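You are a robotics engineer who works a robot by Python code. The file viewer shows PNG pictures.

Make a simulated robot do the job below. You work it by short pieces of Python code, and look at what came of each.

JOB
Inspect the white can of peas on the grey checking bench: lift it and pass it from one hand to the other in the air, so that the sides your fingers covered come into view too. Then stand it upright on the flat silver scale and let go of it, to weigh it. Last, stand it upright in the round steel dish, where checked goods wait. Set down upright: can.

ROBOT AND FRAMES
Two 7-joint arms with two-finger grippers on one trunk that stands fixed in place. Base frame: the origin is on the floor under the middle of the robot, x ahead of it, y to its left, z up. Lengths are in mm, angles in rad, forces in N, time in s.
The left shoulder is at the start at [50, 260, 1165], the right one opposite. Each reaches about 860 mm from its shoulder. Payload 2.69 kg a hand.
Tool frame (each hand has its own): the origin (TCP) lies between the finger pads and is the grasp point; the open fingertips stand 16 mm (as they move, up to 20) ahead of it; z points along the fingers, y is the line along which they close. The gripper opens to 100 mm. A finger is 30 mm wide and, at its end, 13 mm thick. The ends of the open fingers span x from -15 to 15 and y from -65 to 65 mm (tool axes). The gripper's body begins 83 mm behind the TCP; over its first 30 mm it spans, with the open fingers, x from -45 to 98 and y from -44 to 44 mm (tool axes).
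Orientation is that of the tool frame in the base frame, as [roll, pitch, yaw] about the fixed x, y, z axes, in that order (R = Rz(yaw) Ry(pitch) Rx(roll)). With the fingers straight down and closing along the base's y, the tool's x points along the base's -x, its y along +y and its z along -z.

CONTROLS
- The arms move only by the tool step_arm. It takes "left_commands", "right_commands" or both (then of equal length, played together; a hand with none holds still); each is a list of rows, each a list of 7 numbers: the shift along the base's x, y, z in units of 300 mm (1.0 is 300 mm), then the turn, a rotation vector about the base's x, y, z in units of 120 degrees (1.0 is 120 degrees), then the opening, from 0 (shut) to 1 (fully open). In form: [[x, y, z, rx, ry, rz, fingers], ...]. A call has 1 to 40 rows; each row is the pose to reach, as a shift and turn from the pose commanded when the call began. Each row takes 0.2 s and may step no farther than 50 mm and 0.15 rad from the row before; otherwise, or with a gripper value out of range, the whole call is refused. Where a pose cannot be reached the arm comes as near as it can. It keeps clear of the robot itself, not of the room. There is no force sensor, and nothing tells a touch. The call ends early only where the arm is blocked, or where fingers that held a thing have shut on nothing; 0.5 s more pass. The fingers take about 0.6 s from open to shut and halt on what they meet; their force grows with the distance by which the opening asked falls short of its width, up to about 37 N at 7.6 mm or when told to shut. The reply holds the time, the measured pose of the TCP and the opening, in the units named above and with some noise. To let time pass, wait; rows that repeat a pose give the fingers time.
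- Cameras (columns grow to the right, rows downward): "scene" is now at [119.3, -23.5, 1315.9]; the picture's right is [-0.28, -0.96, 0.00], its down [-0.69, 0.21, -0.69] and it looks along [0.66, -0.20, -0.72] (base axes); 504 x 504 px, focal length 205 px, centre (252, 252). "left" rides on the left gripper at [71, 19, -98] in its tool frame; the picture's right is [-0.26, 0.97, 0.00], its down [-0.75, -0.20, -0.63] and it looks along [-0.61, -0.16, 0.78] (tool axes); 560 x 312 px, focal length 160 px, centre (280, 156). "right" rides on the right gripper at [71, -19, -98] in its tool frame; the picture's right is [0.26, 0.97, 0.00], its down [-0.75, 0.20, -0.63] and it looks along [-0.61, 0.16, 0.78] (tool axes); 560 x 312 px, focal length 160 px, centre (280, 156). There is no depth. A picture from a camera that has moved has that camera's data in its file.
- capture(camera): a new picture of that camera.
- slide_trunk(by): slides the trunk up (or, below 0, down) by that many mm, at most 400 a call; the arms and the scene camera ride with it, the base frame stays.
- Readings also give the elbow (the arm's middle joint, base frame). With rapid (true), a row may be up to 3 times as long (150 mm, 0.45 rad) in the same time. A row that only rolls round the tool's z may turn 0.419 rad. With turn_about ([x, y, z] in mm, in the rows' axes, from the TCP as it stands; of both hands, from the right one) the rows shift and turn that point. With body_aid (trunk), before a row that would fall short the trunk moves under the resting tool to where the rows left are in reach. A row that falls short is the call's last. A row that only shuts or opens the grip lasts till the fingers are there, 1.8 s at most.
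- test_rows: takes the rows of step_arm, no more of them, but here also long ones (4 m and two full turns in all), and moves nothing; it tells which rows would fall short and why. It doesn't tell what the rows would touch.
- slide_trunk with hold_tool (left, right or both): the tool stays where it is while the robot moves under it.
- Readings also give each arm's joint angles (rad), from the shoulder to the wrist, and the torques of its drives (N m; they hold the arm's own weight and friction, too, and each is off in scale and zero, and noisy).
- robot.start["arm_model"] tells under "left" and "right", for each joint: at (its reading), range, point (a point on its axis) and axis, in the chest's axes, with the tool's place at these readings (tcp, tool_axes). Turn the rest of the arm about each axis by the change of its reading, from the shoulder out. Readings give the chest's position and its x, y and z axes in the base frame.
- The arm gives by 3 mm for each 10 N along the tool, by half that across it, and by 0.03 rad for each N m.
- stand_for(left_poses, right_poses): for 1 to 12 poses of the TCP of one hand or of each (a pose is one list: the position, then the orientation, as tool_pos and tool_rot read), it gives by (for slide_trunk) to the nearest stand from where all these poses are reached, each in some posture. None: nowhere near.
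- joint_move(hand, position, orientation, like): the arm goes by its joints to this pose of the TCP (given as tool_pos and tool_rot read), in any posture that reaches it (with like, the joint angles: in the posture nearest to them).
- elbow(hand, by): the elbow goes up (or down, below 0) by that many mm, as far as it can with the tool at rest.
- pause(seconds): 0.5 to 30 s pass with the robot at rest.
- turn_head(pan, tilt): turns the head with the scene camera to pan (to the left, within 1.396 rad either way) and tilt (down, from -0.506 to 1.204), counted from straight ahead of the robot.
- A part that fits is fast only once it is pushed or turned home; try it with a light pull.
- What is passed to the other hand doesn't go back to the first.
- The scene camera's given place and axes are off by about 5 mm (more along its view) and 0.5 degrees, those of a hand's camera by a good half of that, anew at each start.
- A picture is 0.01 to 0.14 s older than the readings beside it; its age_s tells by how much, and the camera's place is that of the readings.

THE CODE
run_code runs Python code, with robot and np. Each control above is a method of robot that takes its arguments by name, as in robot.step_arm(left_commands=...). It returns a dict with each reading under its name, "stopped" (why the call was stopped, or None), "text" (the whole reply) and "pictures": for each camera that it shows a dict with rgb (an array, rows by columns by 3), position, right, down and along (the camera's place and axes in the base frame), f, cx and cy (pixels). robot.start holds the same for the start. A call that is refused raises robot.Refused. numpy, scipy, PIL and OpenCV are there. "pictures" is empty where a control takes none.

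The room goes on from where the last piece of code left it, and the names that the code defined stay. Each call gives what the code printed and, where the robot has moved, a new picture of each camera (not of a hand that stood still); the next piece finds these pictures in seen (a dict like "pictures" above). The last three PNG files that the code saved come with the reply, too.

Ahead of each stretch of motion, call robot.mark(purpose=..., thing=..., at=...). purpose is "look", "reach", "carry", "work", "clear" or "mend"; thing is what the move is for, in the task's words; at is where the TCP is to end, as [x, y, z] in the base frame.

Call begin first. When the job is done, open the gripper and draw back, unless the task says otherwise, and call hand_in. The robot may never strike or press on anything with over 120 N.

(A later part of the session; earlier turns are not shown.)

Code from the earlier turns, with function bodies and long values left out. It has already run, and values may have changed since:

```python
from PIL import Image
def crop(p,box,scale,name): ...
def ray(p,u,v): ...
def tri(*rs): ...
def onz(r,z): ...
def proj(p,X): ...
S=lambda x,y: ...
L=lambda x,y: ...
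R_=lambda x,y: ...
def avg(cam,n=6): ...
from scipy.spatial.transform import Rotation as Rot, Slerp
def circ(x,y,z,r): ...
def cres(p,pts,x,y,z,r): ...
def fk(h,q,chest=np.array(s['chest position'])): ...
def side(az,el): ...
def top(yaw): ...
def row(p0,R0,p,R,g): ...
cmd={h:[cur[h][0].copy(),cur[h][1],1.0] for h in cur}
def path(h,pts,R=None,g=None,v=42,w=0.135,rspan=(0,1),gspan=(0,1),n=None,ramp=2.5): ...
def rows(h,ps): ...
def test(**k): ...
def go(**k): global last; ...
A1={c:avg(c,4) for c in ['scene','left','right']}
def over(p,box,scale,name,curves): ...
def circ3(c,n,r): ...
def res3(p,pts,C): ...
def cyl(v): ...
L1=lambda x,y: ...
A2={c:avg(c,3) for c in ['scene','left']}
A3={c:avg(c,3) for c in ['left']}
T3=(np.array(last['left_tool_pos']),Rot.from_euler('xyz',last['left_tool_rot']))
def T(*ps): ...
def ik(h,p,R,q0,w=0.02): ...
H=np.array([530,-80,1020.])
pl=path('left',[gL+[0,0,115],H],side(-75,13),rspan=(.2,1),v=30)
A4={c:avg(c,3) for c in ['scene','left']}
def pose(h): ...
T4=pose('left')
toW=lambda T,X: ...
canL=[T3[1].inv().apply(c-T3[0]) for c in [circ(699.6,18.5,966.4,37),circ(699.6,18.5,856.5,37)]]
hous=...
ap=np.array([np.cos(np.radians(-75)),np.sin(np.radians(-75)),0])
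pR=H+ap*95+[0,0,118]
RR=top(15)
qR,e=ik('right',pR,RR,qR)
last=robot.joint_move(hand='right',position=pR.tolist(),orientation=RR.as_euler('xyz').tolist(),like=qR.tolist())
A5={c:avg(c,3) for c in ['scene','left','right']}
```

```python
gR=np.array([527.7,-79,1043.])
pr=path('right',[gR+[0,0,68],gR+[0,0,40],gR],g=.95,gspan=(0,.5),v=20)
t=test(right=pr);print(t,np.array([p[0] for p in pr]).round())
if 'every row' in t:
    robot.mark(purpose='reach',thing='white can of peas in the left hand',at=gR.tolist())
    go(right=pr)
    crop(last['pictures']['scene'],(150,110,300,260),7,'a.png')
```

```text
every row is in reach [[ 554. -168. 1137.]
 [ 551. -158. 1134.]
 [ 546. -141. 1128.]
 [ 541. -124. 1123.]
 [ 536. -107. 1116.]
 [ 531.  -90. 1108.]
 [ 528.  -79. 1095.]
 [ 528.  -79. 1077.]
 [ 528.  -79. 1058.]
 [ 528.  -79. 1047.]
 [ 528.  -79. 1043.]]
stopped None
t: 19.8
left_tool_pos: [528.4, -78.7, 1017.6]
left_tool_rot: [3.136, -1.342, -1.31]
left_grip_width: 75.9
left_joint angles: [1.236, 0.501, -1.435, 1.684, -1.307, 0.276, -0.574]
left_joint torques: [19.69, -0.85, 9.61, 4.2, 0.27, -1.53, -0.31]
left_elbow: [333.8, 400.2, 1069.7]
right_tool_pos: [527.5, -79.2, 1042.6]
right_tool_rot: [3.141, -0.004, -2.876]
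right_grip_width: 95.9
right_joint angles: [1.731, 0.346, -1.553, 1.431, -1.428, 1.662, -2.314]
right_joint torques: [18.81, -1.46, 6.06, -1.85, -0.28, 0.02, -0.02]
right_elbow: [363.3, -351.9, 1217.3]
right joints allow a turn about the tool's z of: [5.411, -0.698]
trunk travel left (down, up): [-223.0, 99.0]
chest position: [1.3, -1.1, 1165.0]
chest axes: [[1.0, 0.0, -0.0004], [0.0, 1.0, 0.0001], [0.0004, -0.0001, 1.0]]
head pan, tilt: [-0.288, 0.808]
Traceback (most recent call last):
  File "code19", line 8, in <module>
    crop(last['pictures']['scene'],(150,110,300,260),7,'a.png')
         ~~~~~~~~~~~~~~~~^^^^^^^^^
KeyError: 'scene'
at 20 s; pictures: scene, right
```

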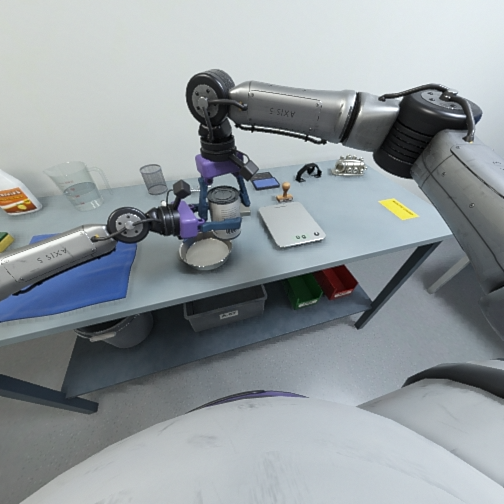

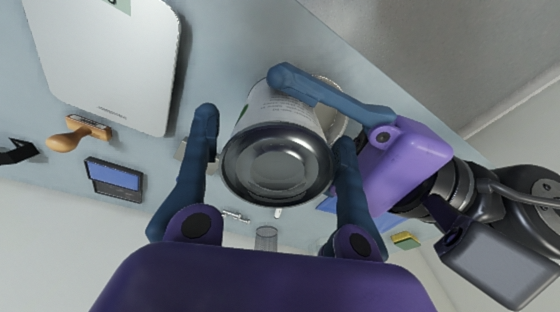

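```python
A6={c:avg(c,3) for c in ['scene','left','right']}
cv=[circ(527.7,-79,1069.5,37),circ(527.7,-79,961,37)]
over(A6['right'],(180,50,390,230),6,'a.png',cv)
crop(A6['scene'],(150,130,290,260),8,'b.png')
crop(A6['left'],(100,0,460,312),3,'c.png')
```

```text
at 20 s; pictures: a.png, b.png, c.png
```

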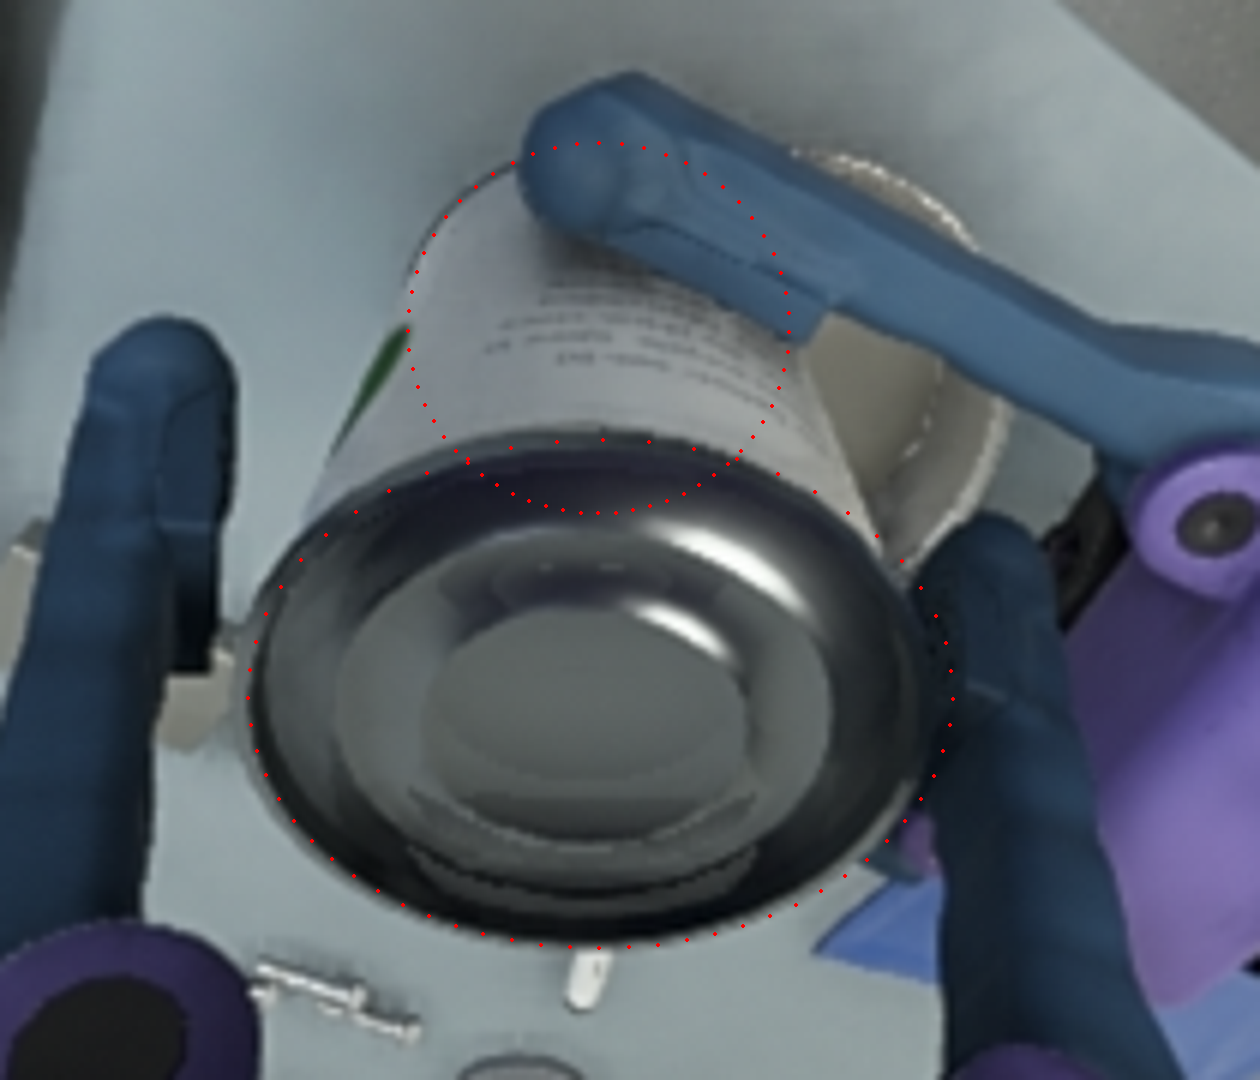

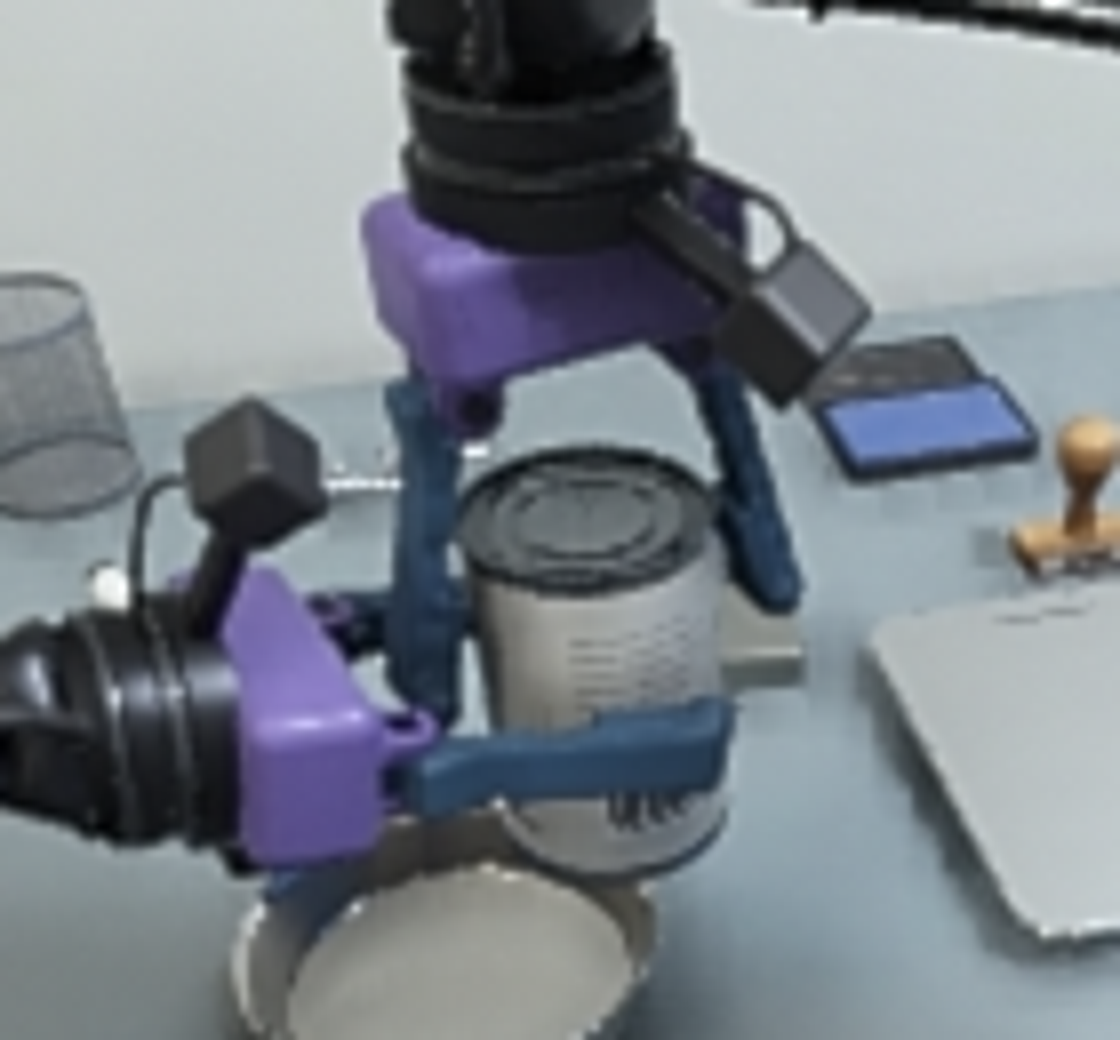

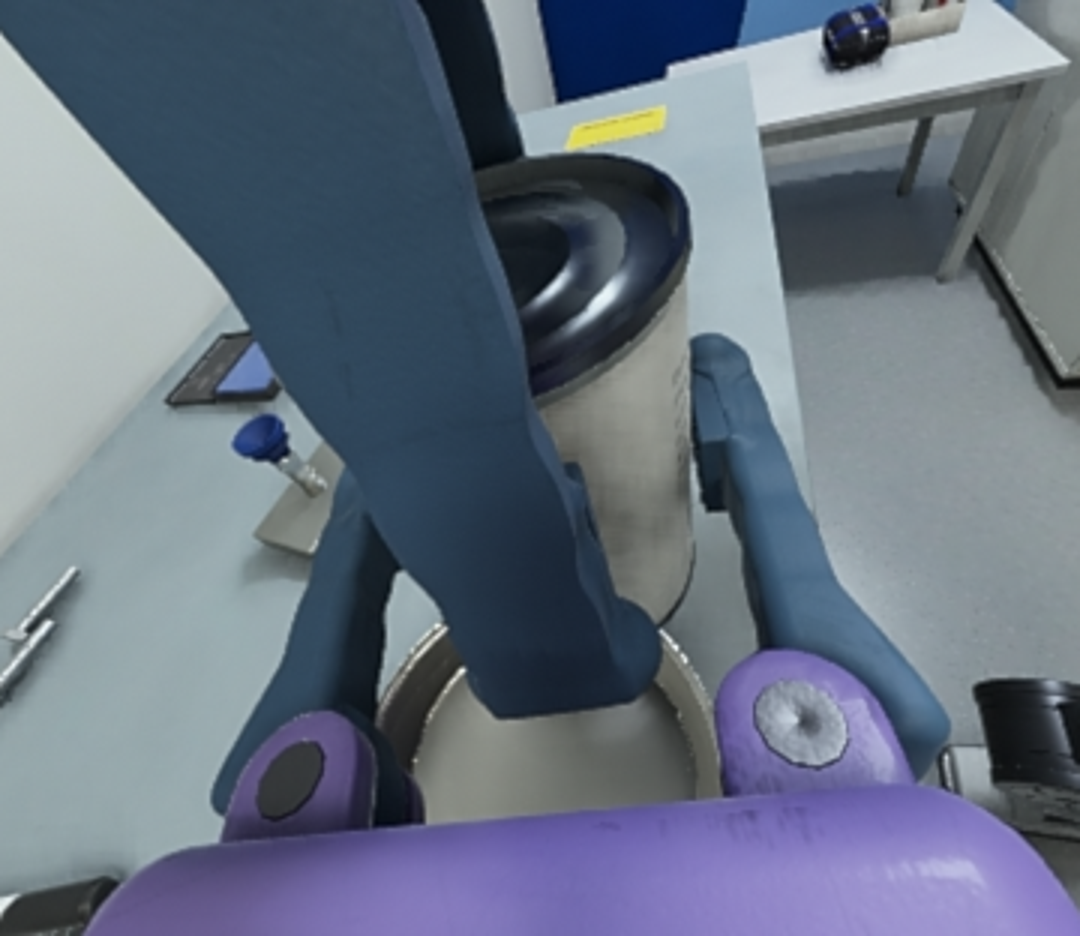

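```python
go(right=[(gR,RR,.82),(gR,RR,0.)]);
```

```text
stopped None
t: 20.9
left_tool_pos: [527.9, -78.6, 1017.4]
left_tool_rot: [-3.14, -1.342, -1.313]
left_grip_width: 75.9
left_joint angles: [1.236, 0.503, -1.435, 1.686, -1.307, 0.276, -0.576]
left_joint torques: [20.43, -0.11, 10.25, 3.78, 0.3, -1.71, -0.25]
left_elbow: [333.2, 403.7, 1068.9]
right_tool_pos: [527.5, -79.0, 1042.1]
right_tool_rot: [3.14, -0.001, -2.877]
right_grip_width: 82.9
right_joint angles: [1.73, 0.347, -1.553, 1.435, -1.429, 1.66, -2.313]
right_joint torques: [18.83, -1.55, 5.91, -1.43, 0.19, 0.08, 0.03]
right_elbow: [363.3, -351.9, 1217.3]
right joints allow a turn about the tool's z of: [5.411, -0.698]
trunk travel left (down, up): [-223.0, 99.0]
chest position: [1.3, -1.0, 1165.0]
chest axes: [[1.0, 0.0, -0.0004], [0.0, 1.0, 0.0], [0.0004, 0.0, 1.0]]
head pan, tilt: [-0.288, 0.808]
at 21 s; pictures: scene, right
```

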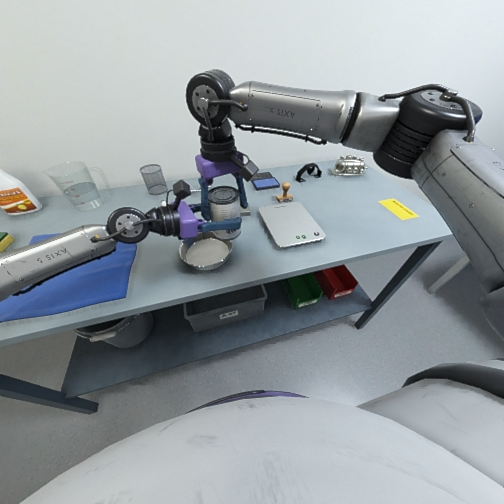

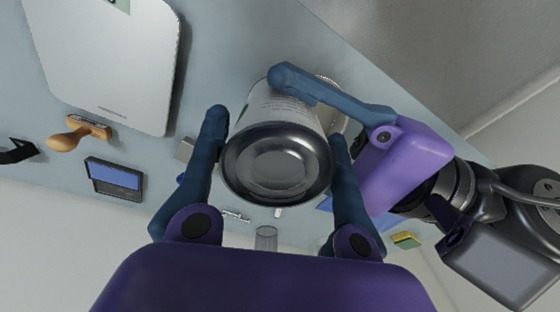

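```python
A7={c:avg(c,6) for c in ['scene','left','right']}
def bright(p,g=.55):
    q=dict(p);q['rgb']=255*(np.asarray(p['rgb'])/255)**g;return q
crop(bright(A7['right']),(170,80,380,240),7,'a.png')
crop(bright(A7['scene']),(185,165,260,245),14,'b.png')
crop(bright(A7['left']),(140,0,420,280),4,'c.png')
# finger geometry from the right camera's view of the left hand
T7=pose('left')
def ontool(p,T,u,v,x):
    o,d=ray(p,u,v);o=T[1].inv().apply(o-T[0]);d=T[1].inv().apply(d);return (o+d*(x-o[0])/d[0]).round(1)
for nm,(u,v) in dict(pad_rear_in=(805,342),pad_rear_back=(832,303),pad_front_in=(615,240),link=(900,335),link2=(1090,440),pivot=(1215,524)).items():
    print(nm,ontool(A6['right'],T7,180+u/6,50+v/6,13))
```

```text
pad_rear_in [ 13.   36.7 -17.8]
pad_rear_back [ 13.   41.8 -18.9]
pad_front_in [13.  40.2  6.7]
link [ 13.   41.  -27.4]
link2 [ 13.   37.1 -52.5]
pivot [ 13.   32.8 -70.7]
at 21 s; pictures: a.png, b.png, c.png
```

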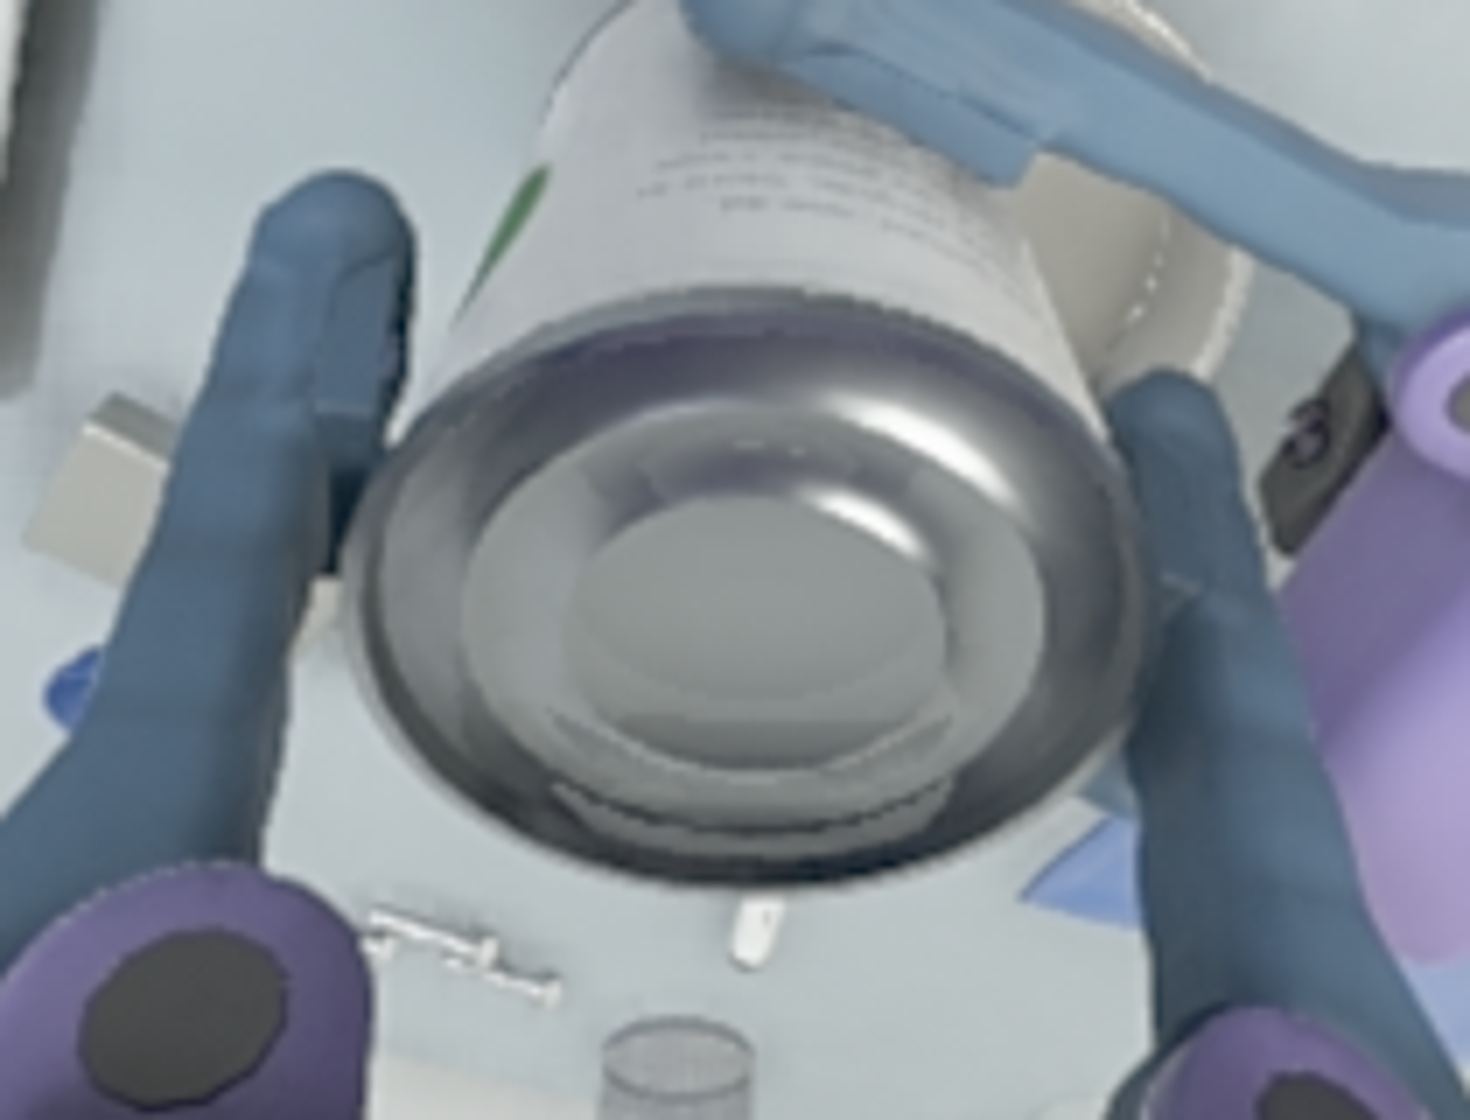

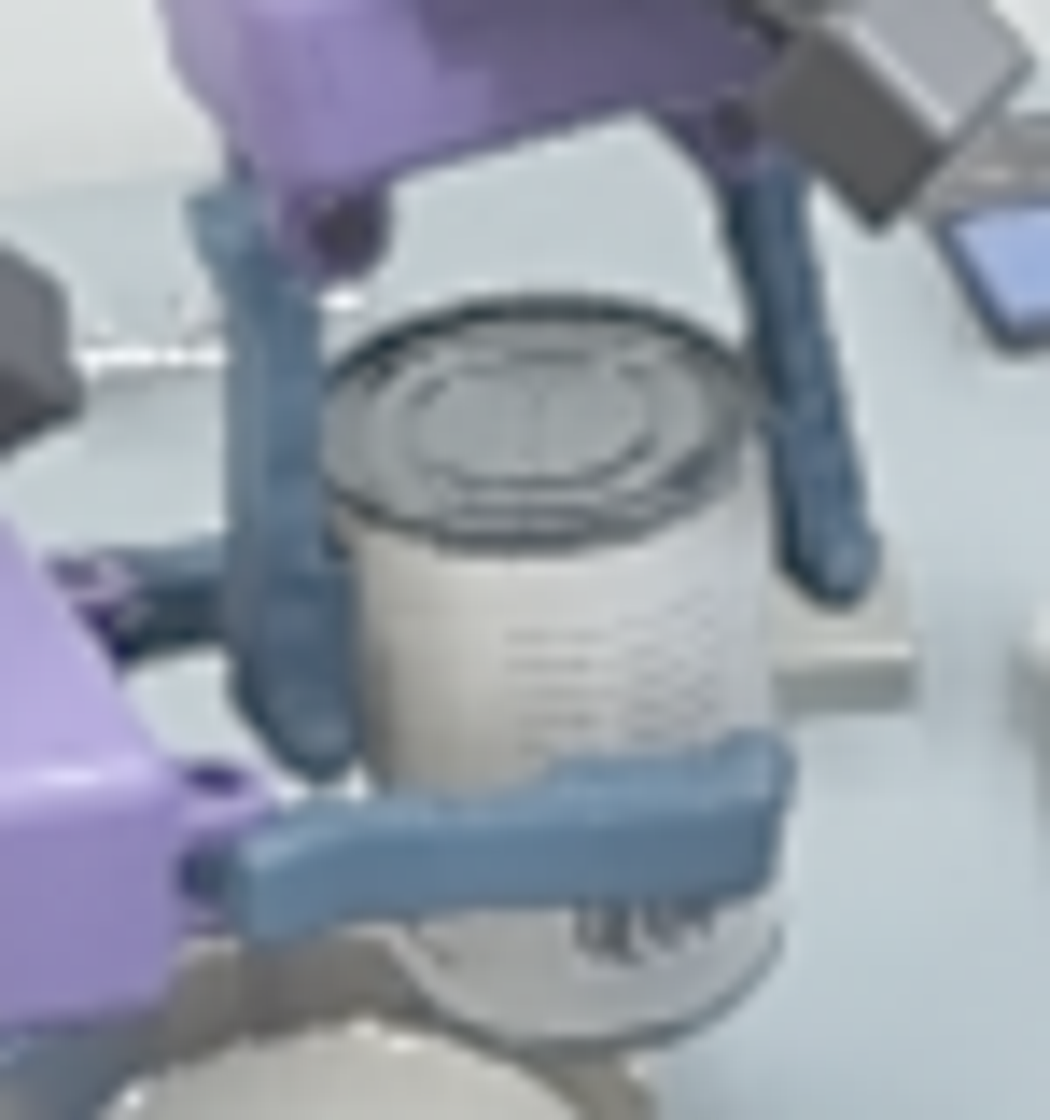

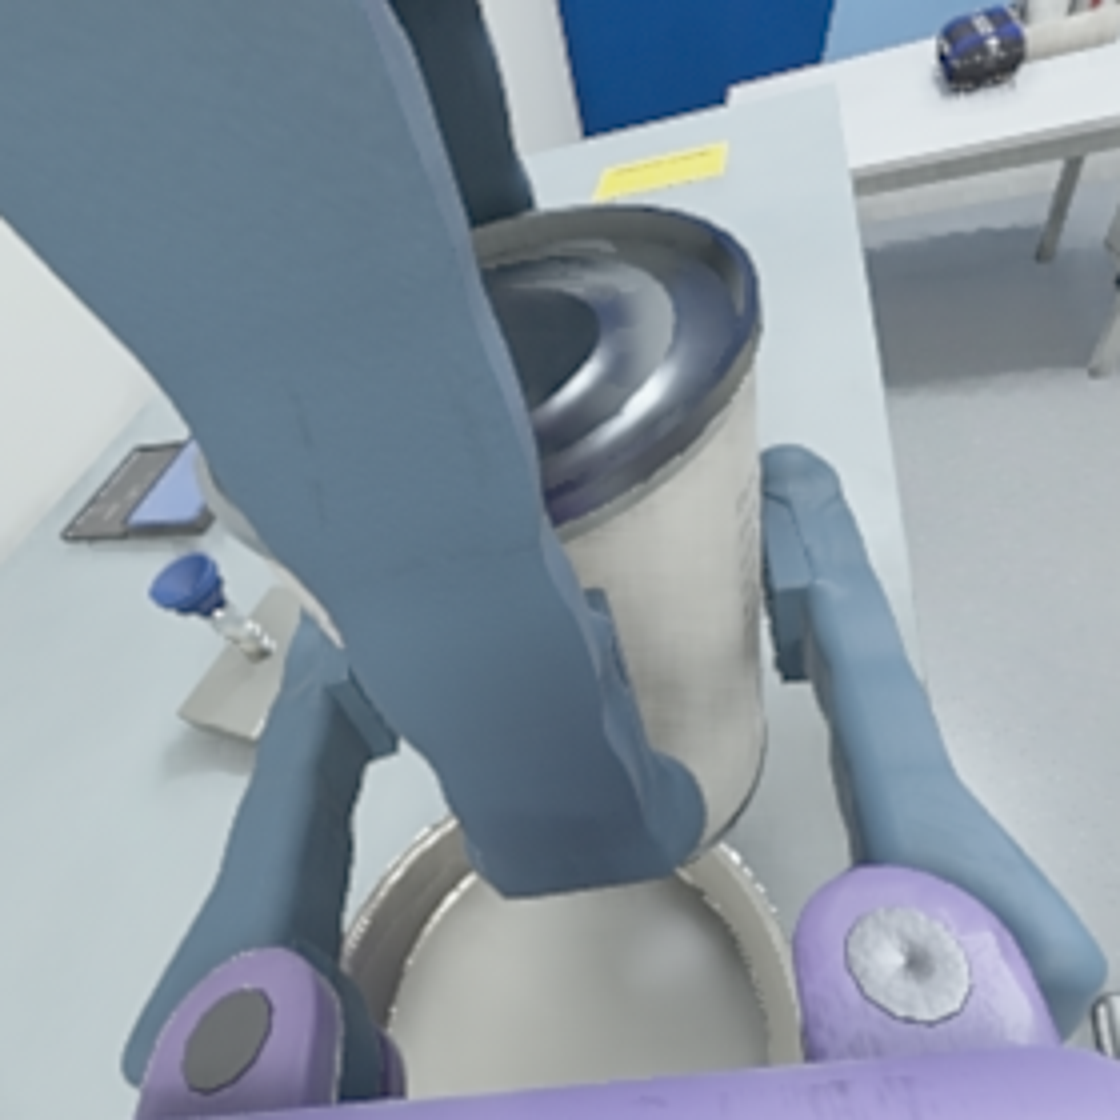

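```python
RLh=cmd['left'][1];zl=RLh.apply([0,0,1])
pEnd=H-zl*235
op=[(H,RLh,.85),(H,RLh,1.)]
cmd['left'][2]=1.
pl=op+path('left',[pEnd],v=36)
t=test(left=pl);print(t,pEnd)
if 'every row' in t:
    robot.mark(purpose='clear',thing='white can of peas, passed to the right hand',at=pEnd.tolist())
    go(left=pl)
    A8={c:avg(c,4) for c in ['scene','left','right']}
    over(A8['right'],(180,50,390,230),5,'a.png',cv)
    over(A8['scene'],(185,165,260,255),12,'b.png',cv)
    over(A8['left'],(220,0,400,130),7,'c.png',cv)
```

```text
every row is in reach [ 470.73640051  141.17476434 1072.86349777]
stopped None
t: 24.1
left_tool_pos: [469.8, 141.9, 1072.4]
left_tool_rot: [-3.132, -1.346, -1.317]
left_grip_width: 99.6
left_joint angles: [0.969, 1.134, -1.005, 2.026, -0.813, 0.602, -1.002]
left_joint torques: [11.72, 4.7, 7.16, 2.31, 0.55, -0.43, -0.37]
left_elbow: [185.0, 551.2, 1087.5]
right_tool_pos: [526.8, -79.2, 1041.3]
right_tool_rot: [3.14, -0.001, -2.877]
right_grip_width: 82.9
right_joint angles: [1.73, 0.346, -1.555, 1.433, -1.431, 1.658, -2.313]
right_joint torques: [21.98, -1.41, 7.24, -1.86, -0.15, 0.11, -0.01]
right_elbow: [362.8, -353.1, 1213.8]
left joints allow a turn about the tool's z of: [2.269, -5.236]
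trunk travel left (down, up): [-223.0, 99.0]
chest position: [1.4, -1.0, 1164.8]
chest axes: [[1.0, 0.0, -0.0005], [0.0, 1.0, 0.0], [0.0005, 0.0, 1.0]]
head pan, tilt: [-0.288, 0.808]
at 24 s; pictures: scene, left, a.png, b.png, c.png
```

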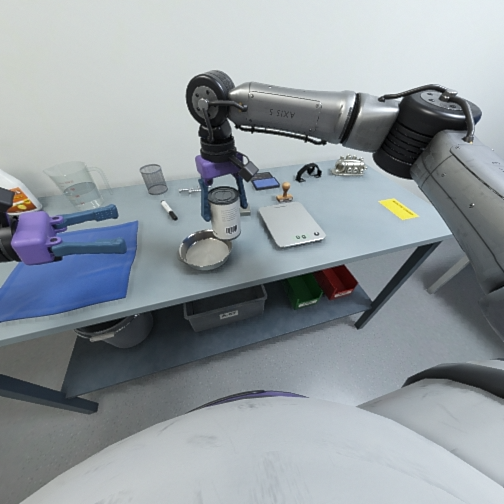

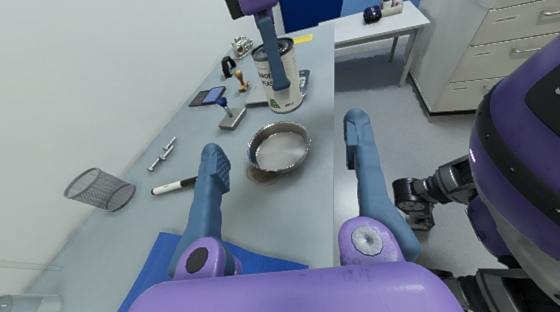

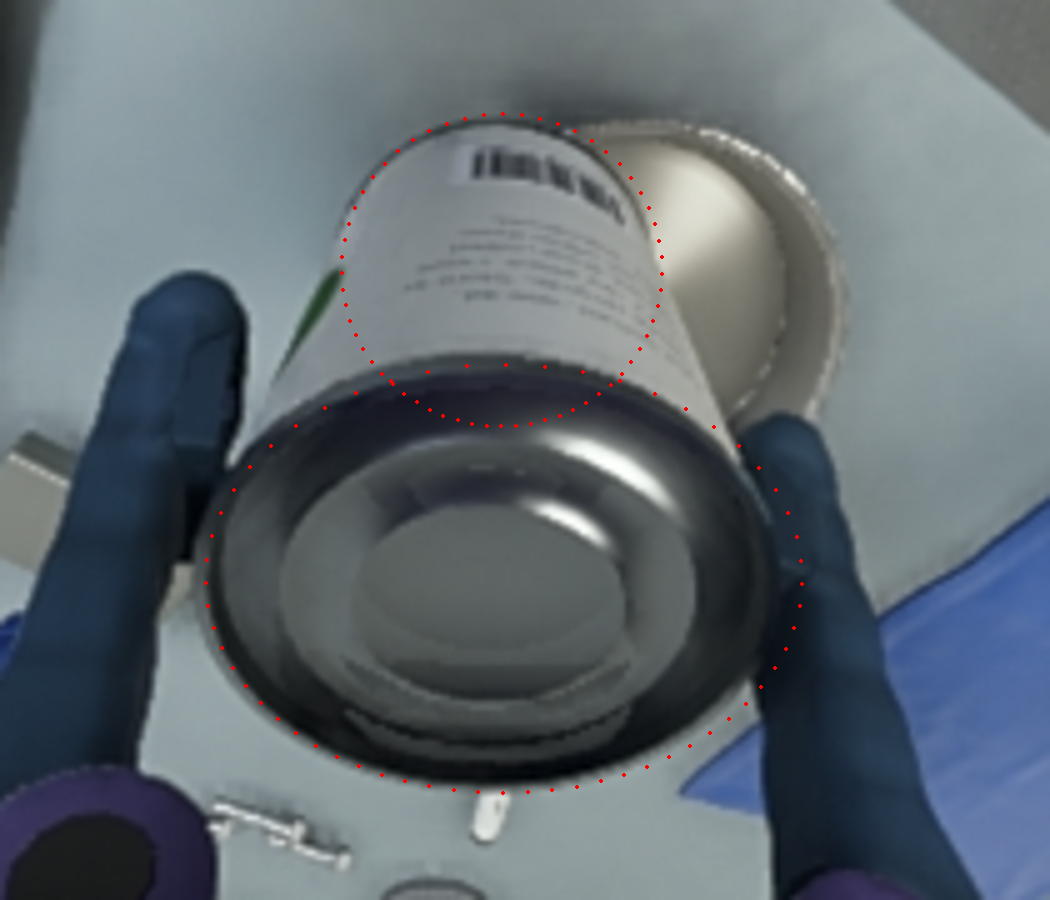

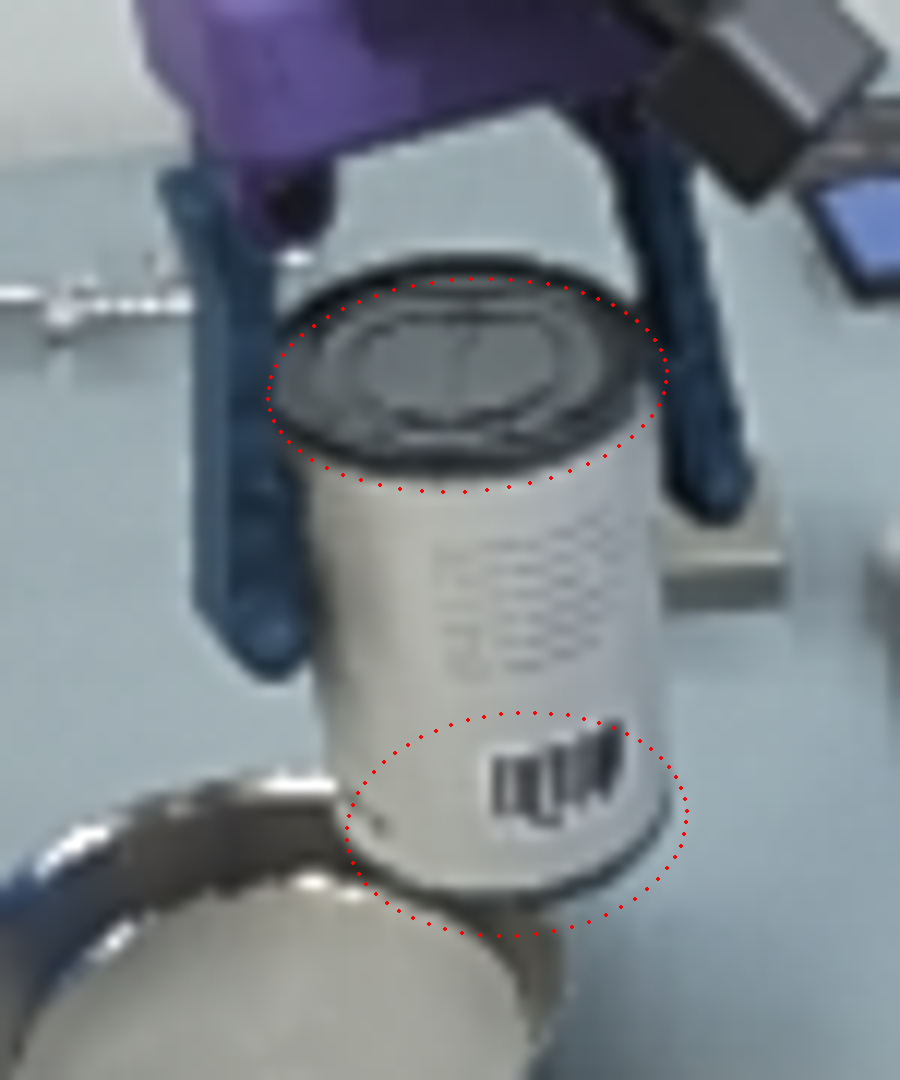

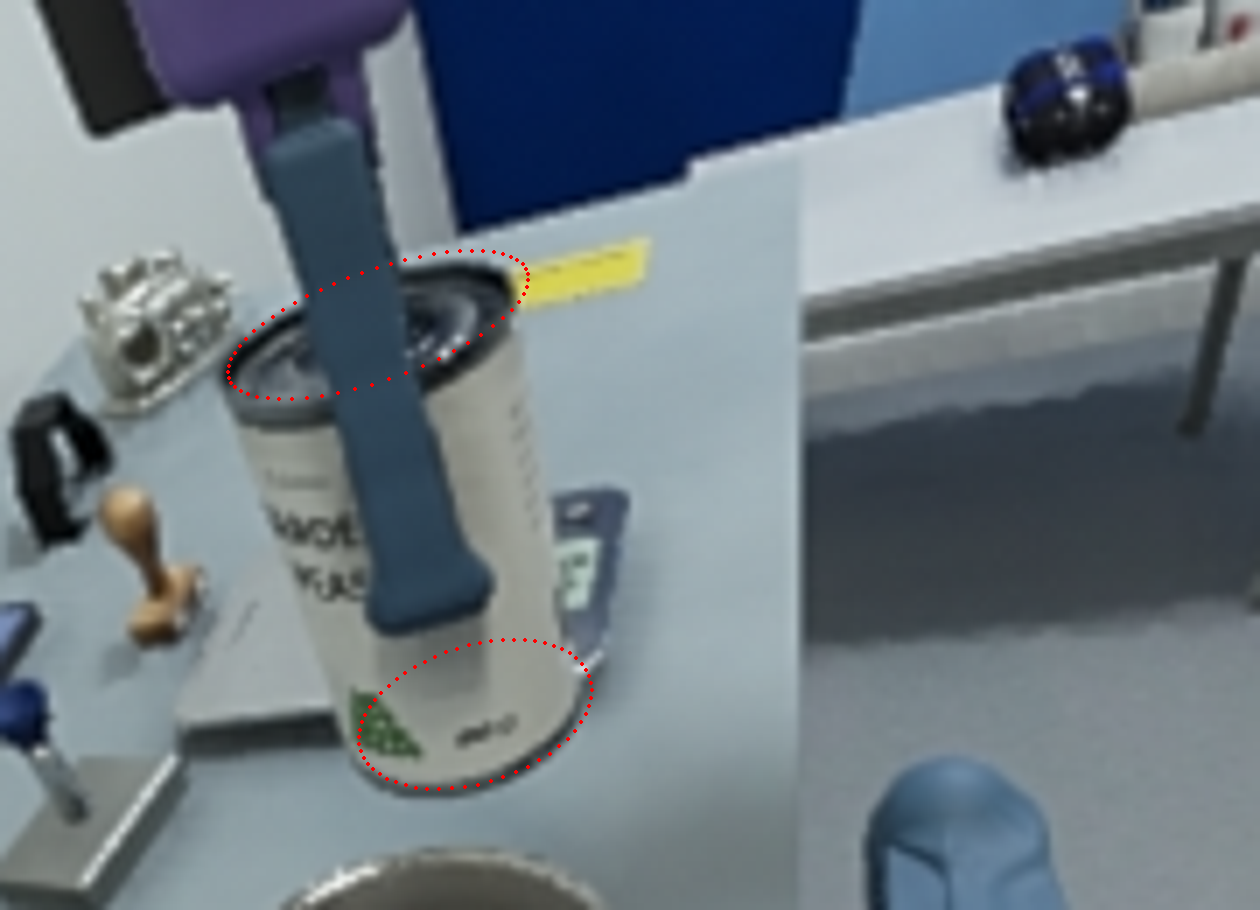

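```python
R5=lambda x,y:ray(A5['right'],140+x/7,y/7)
print('0',tri(L(210,292),R_(351,190),L1(1483,68),R5(547,151),ray(A2['left'],476.5,26.5)))
print('0 right only',tri(R_(351,190),R5(547,151)))
print('text',tri(R_(265,402),R5(352,720),ray(A6['right'],112,113),L1(1115,98)))
for q in [(837,215),(620,870),(88,640)]: print(onz(R5(*q),876))
print('dish centre',tri(L(685,190),L1(1458,490),ray(A3['left'],518.5,214),ray(A1['right'],280+570/6,120+185/6)))
sc=np.array([632,-310,957.])
pr=path('right',[[632,-310,1045],sc+[0,0,45],sc+[0,0,8]],top(-5),v=30,rspan=(0,.75))
print(test(right=pr),np.array([p[0] for p in pr]).round())
```

```text
0 (array([ 539.8, -302.1,  873.9]), [4.6, 1.6, 0.6, 1.4, 2.6])
0 right only (array([ 538.2, -302.2,  874.3]), [0.4, 0.4])
text (array([ 714.1, -313.5,  871.3]), [3.6, 4.7, 2.1, 1.9])
[ 514.2 -234.8  876. ]
[ 719.  -223.7  876. ]
[ 723.5 -392.3  876. ]
dish centre (array([552.7, -17.7, 867.3]), [3.6, 1.6, 0.6, 4.2])
every row is in reach [[ 530.  -84. 1043.]
 [ 537.  -99. 1043.]
 [ 548. -124. 1043.]
 [ 559. -149. 1043.]
 [ 570. -173. 1043.]
 [ 582. -198. 1042.]
 [ 593. -223. 1041.]
 [ 604. -248. 1039.]
 [ 615. -272. 1037.]
 [ 626. -297. 1032.]
 [ 632. -310. 1014.]
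 [ 632. -310.  987.]
 [ 632. -310.  970.]
 [ 632. -310.  965.]]
at 24 s; pictures: scene
```

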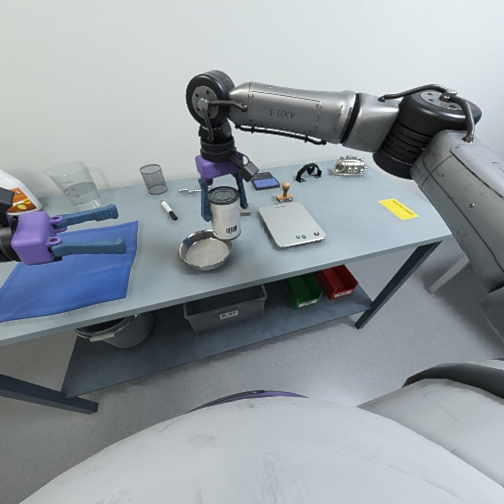

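```python
sc=np.array([626,-311,956.]);RS=top(-5)
pr=path('right',[sc+[0,0,85],sc+[0,0,50],sc+[0,0,4]],RS,v=30,rspan=(0,.75))+[(sc,RS,0.)]
robot.mark(purpose='carry',thing='white can of peas onto the flat silver scale',at=sc.tolist())
go(right=pr)
A9={c:avg(c,3) for c in ['scene','left','right']}
crop(A9['scene'],(250,160,340,255),10,'a.png')
```

```text
stopped None
t: 27.4
left_tool_pos: [469.5, 142.0, 1072.7]
left_tool_rot: [-3.132, -1.346, -1.317]
left_grip_width: 99.6
left_joint angles: [0.967, 1.133, -1.005, 2.025, -0.813, 0.602, -1.007]
left_joint torques: [11.74, 4.03, 6.66, 2.77, 0.52, -0.58, -0.38]
left_elbow: [182.3, 556.1, 1088.9]
right_tool_pos: [626.6, -310.7, 957.3]
right_tool_rot: [-3.14, 0.006, 3.055]
right_grip_width: 82.9
right_joint angles: [1.59, 0.618, -1.623, 1.079, -1.541, 1.538, -2.597]
right_joint torques: [18.65, -0.96, 4.53, -0.98, 0.23, 0.41, 0.0]
right_elbow: [331.5, -435.0, 1171.1]
right joints allow a turn about the tool's z of: [5.585, -0.349]
trunk travel left (down, up): [-223.0, 99.0]
chest position: [0.3, 0.3, 1166.2]
chest axes: [[1.0, 0.0, 0.0003], [0.0, 1.0, -0.0003], [-0.0003, 0.0003, 1.0]]
head pan, tilt: [-0.288, 0.808]
at 27 s; pictures: scene, right, a.png
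```

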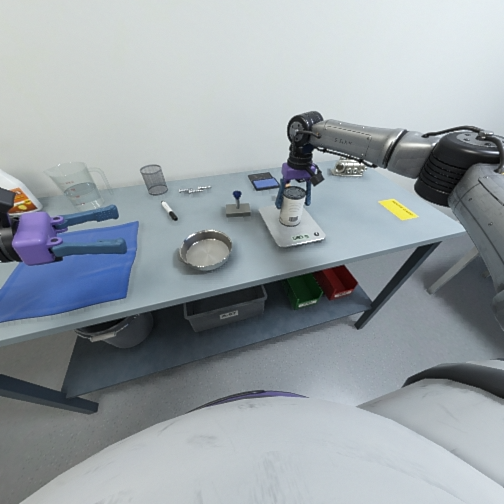

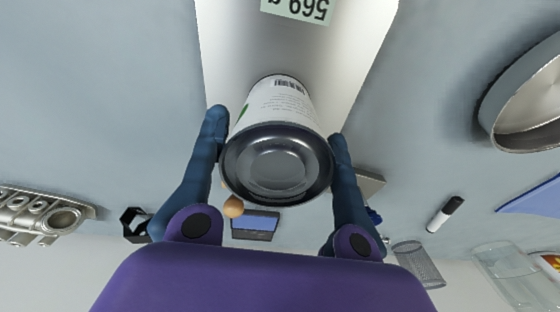

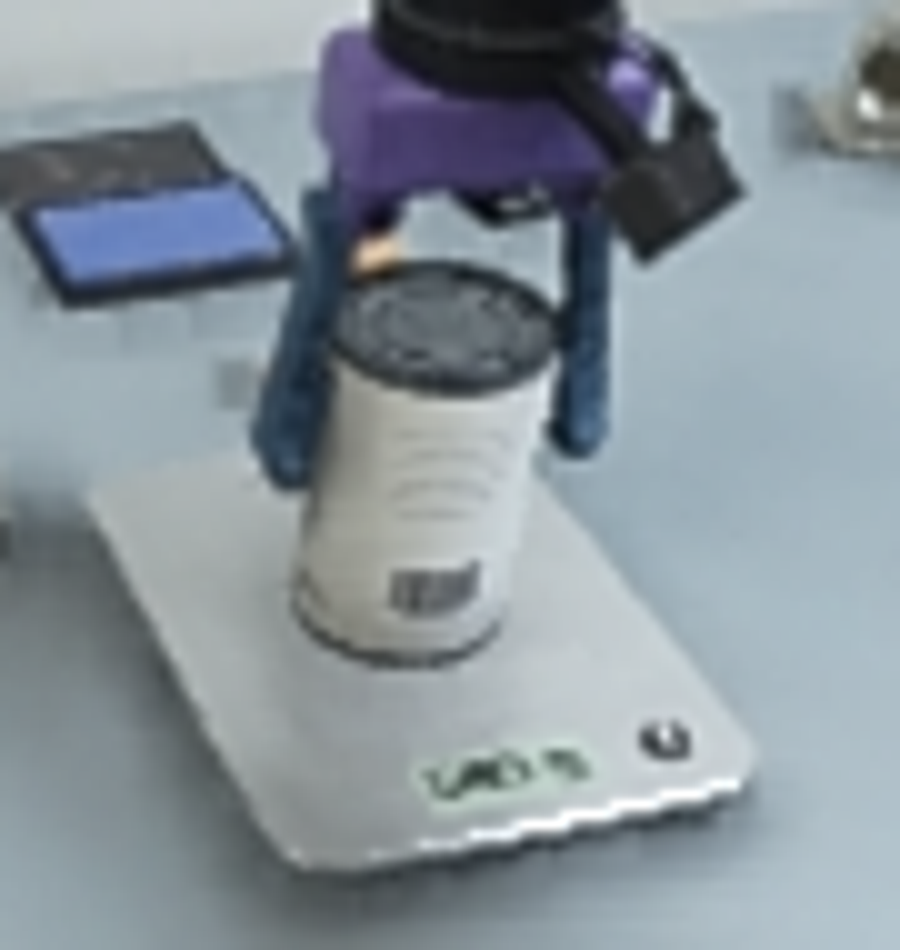

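```python
robot.mark(purpose='clear',thing='white can of peas on the scale, to weigh it',at=sc.tolist())
go(right=[(sc,RS,1.)])
last=robot.pause(seconds=2.0)
A10={c:avg(c,3) for c in ['scene','right']}
Image.fromarray(A10['right']['rgb'].astype('uint8')).crop((150,0,410,230)).rotate(180).resize((1300,1150),Image.BICUBIC).save('b.png')
crop(A10['scene'],(250,160,340,255),10,'a.png')
```

```text
stopped None
t: 28.2
left_tool_pos: [469.7, 141.7, 1072.6]
left_tool_rot: [-3.134, -1.346, -1.315]
left_grip_width: 99.6
left_joint angles: [0.967, 1.131, -1.005, 2.025, -0.813, 0.602, -1.005]
left_joint torques: [12.77, 4.51, 7.16, 2.67, 0.45, -0.55, -0.31]
left_elbow: [182.3, 556.1, 1088.9]
right_tool_pos: [626.8, -310.5, 953.6]
right_tool_rot: [3.141, 0.006, 3.055]
right_grip_width: 100.1
right_joint angles: [1.587, 0.621, -1.625, 1.086, -1.541, 1.534, -2.594]
right_joint torques: [20.15, -1.21, 5.46, -1.22, -0.08, 0.07, 0.01]
right_elbow: [330.3, -435.7, 1168.7]
right joints allow a turn about the tool's z of: [5.585, -0.349]
trunk travel left (down, up): [-223.0, 99.0]
chest position: [0.4, 0.1, 1166.0]
chest axes: [[1.0, 0.0, 0.0001], [0.0, 1.0, 0.0], [-0.0001, 0.0, 1.0]]
head pan, tilt: [-0.288, 0.808]
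at 30 s; pictures: scene, right, b.png, a.png
```

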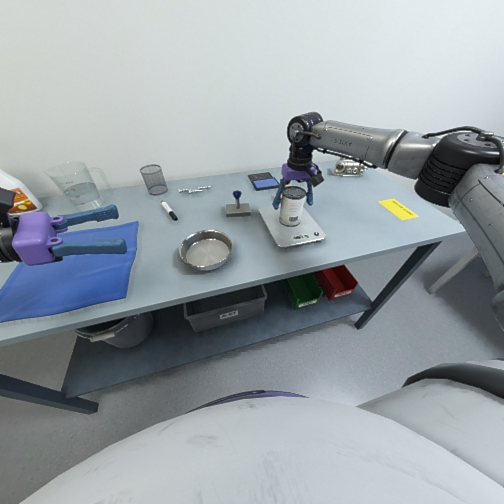

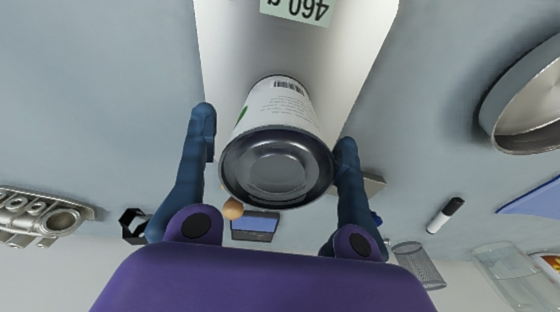

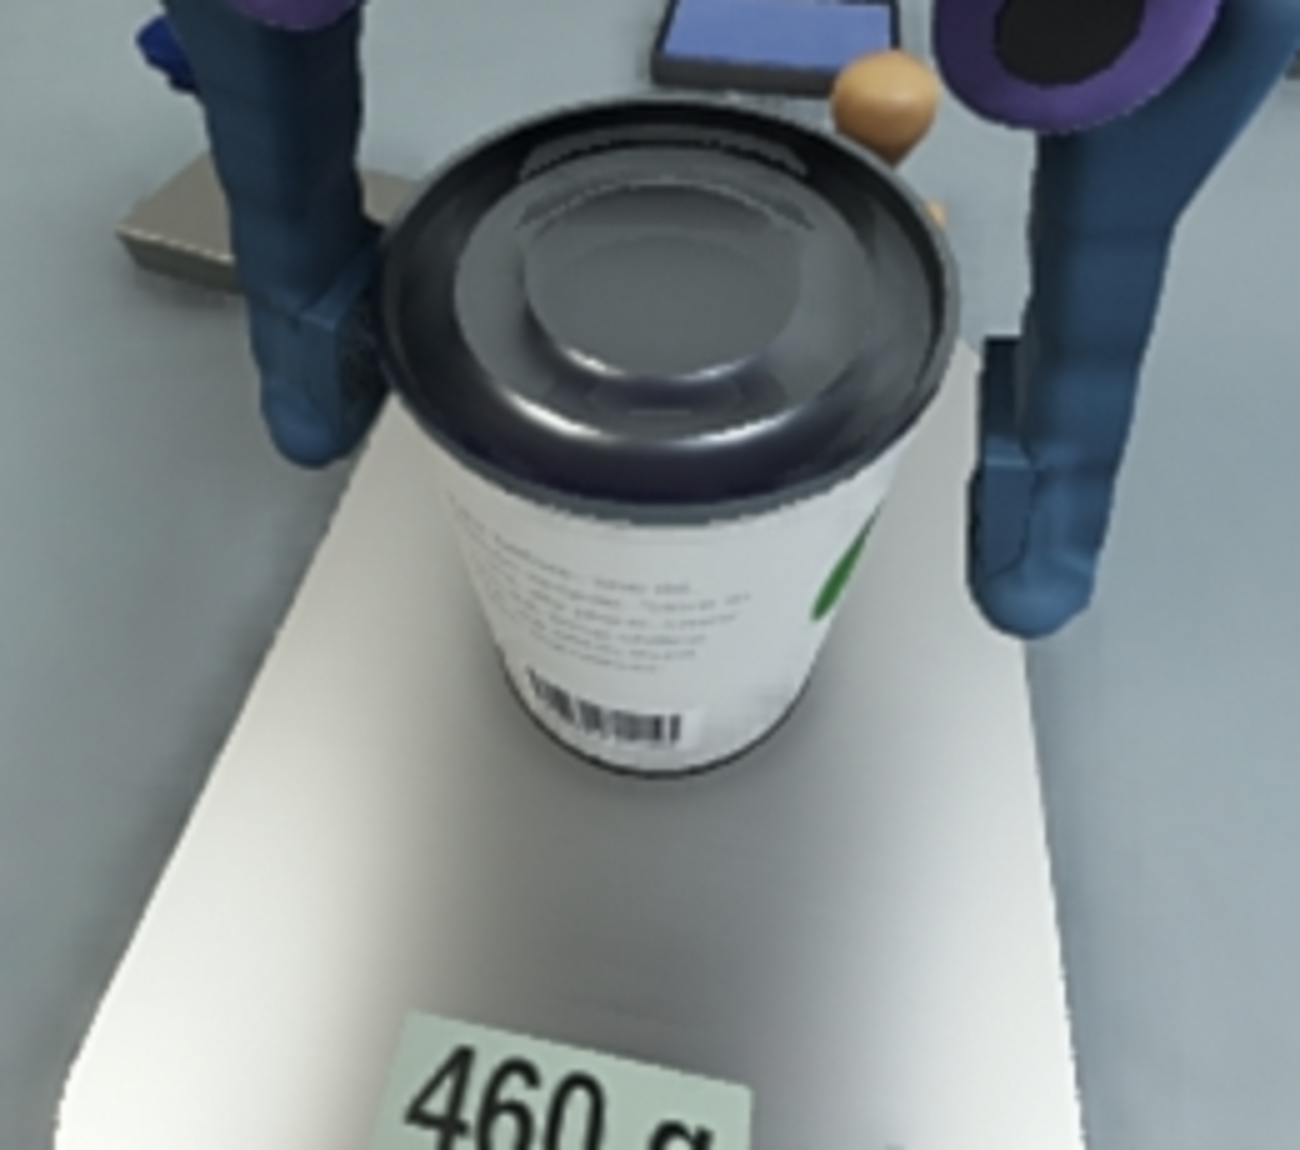

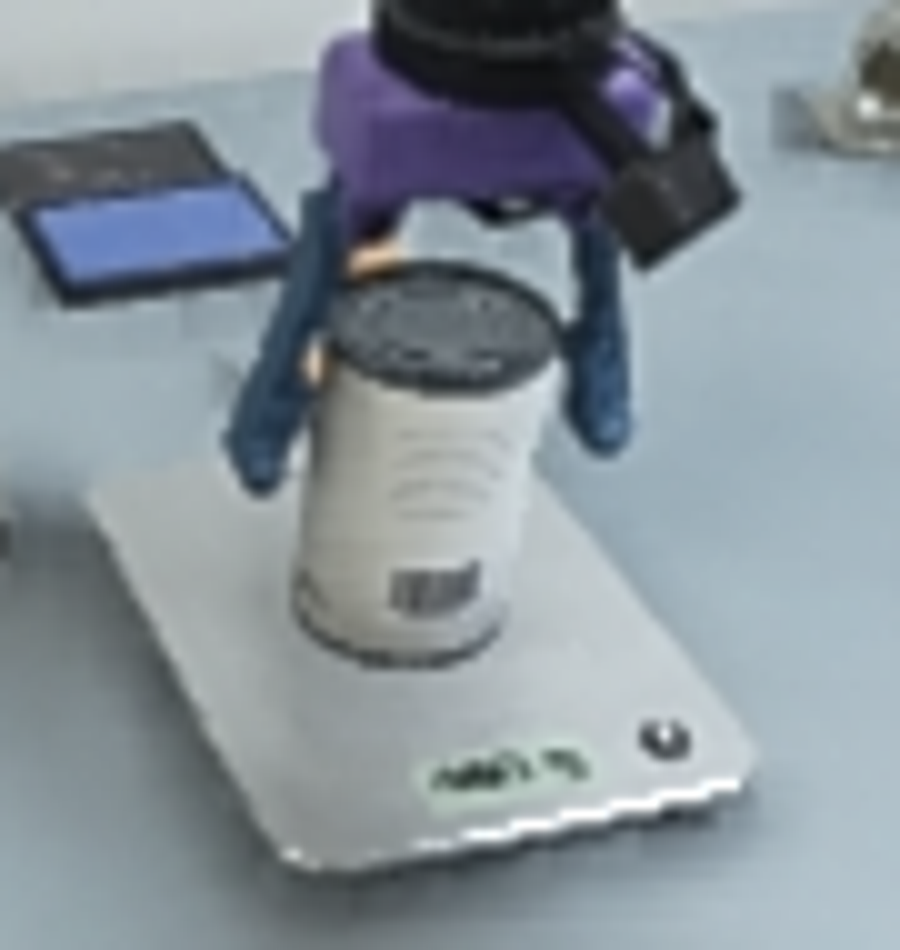

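```python
A10['left']=avg('left',4)
dv=[circ(553,-16,899,77),circ(553,-16,866,65),np.array([[553,-17,866.]])]
over(A10['left'],(235,110,325,190),12,'a.png',dv)
over(A10['scene'],(170,222,245,282),14,'b.png',dv)
over(A3['left'],(380,90,560,312),5,'c.png',dv)
```

```text
at 30 s; pictures: a.png, b.png, c.png
```

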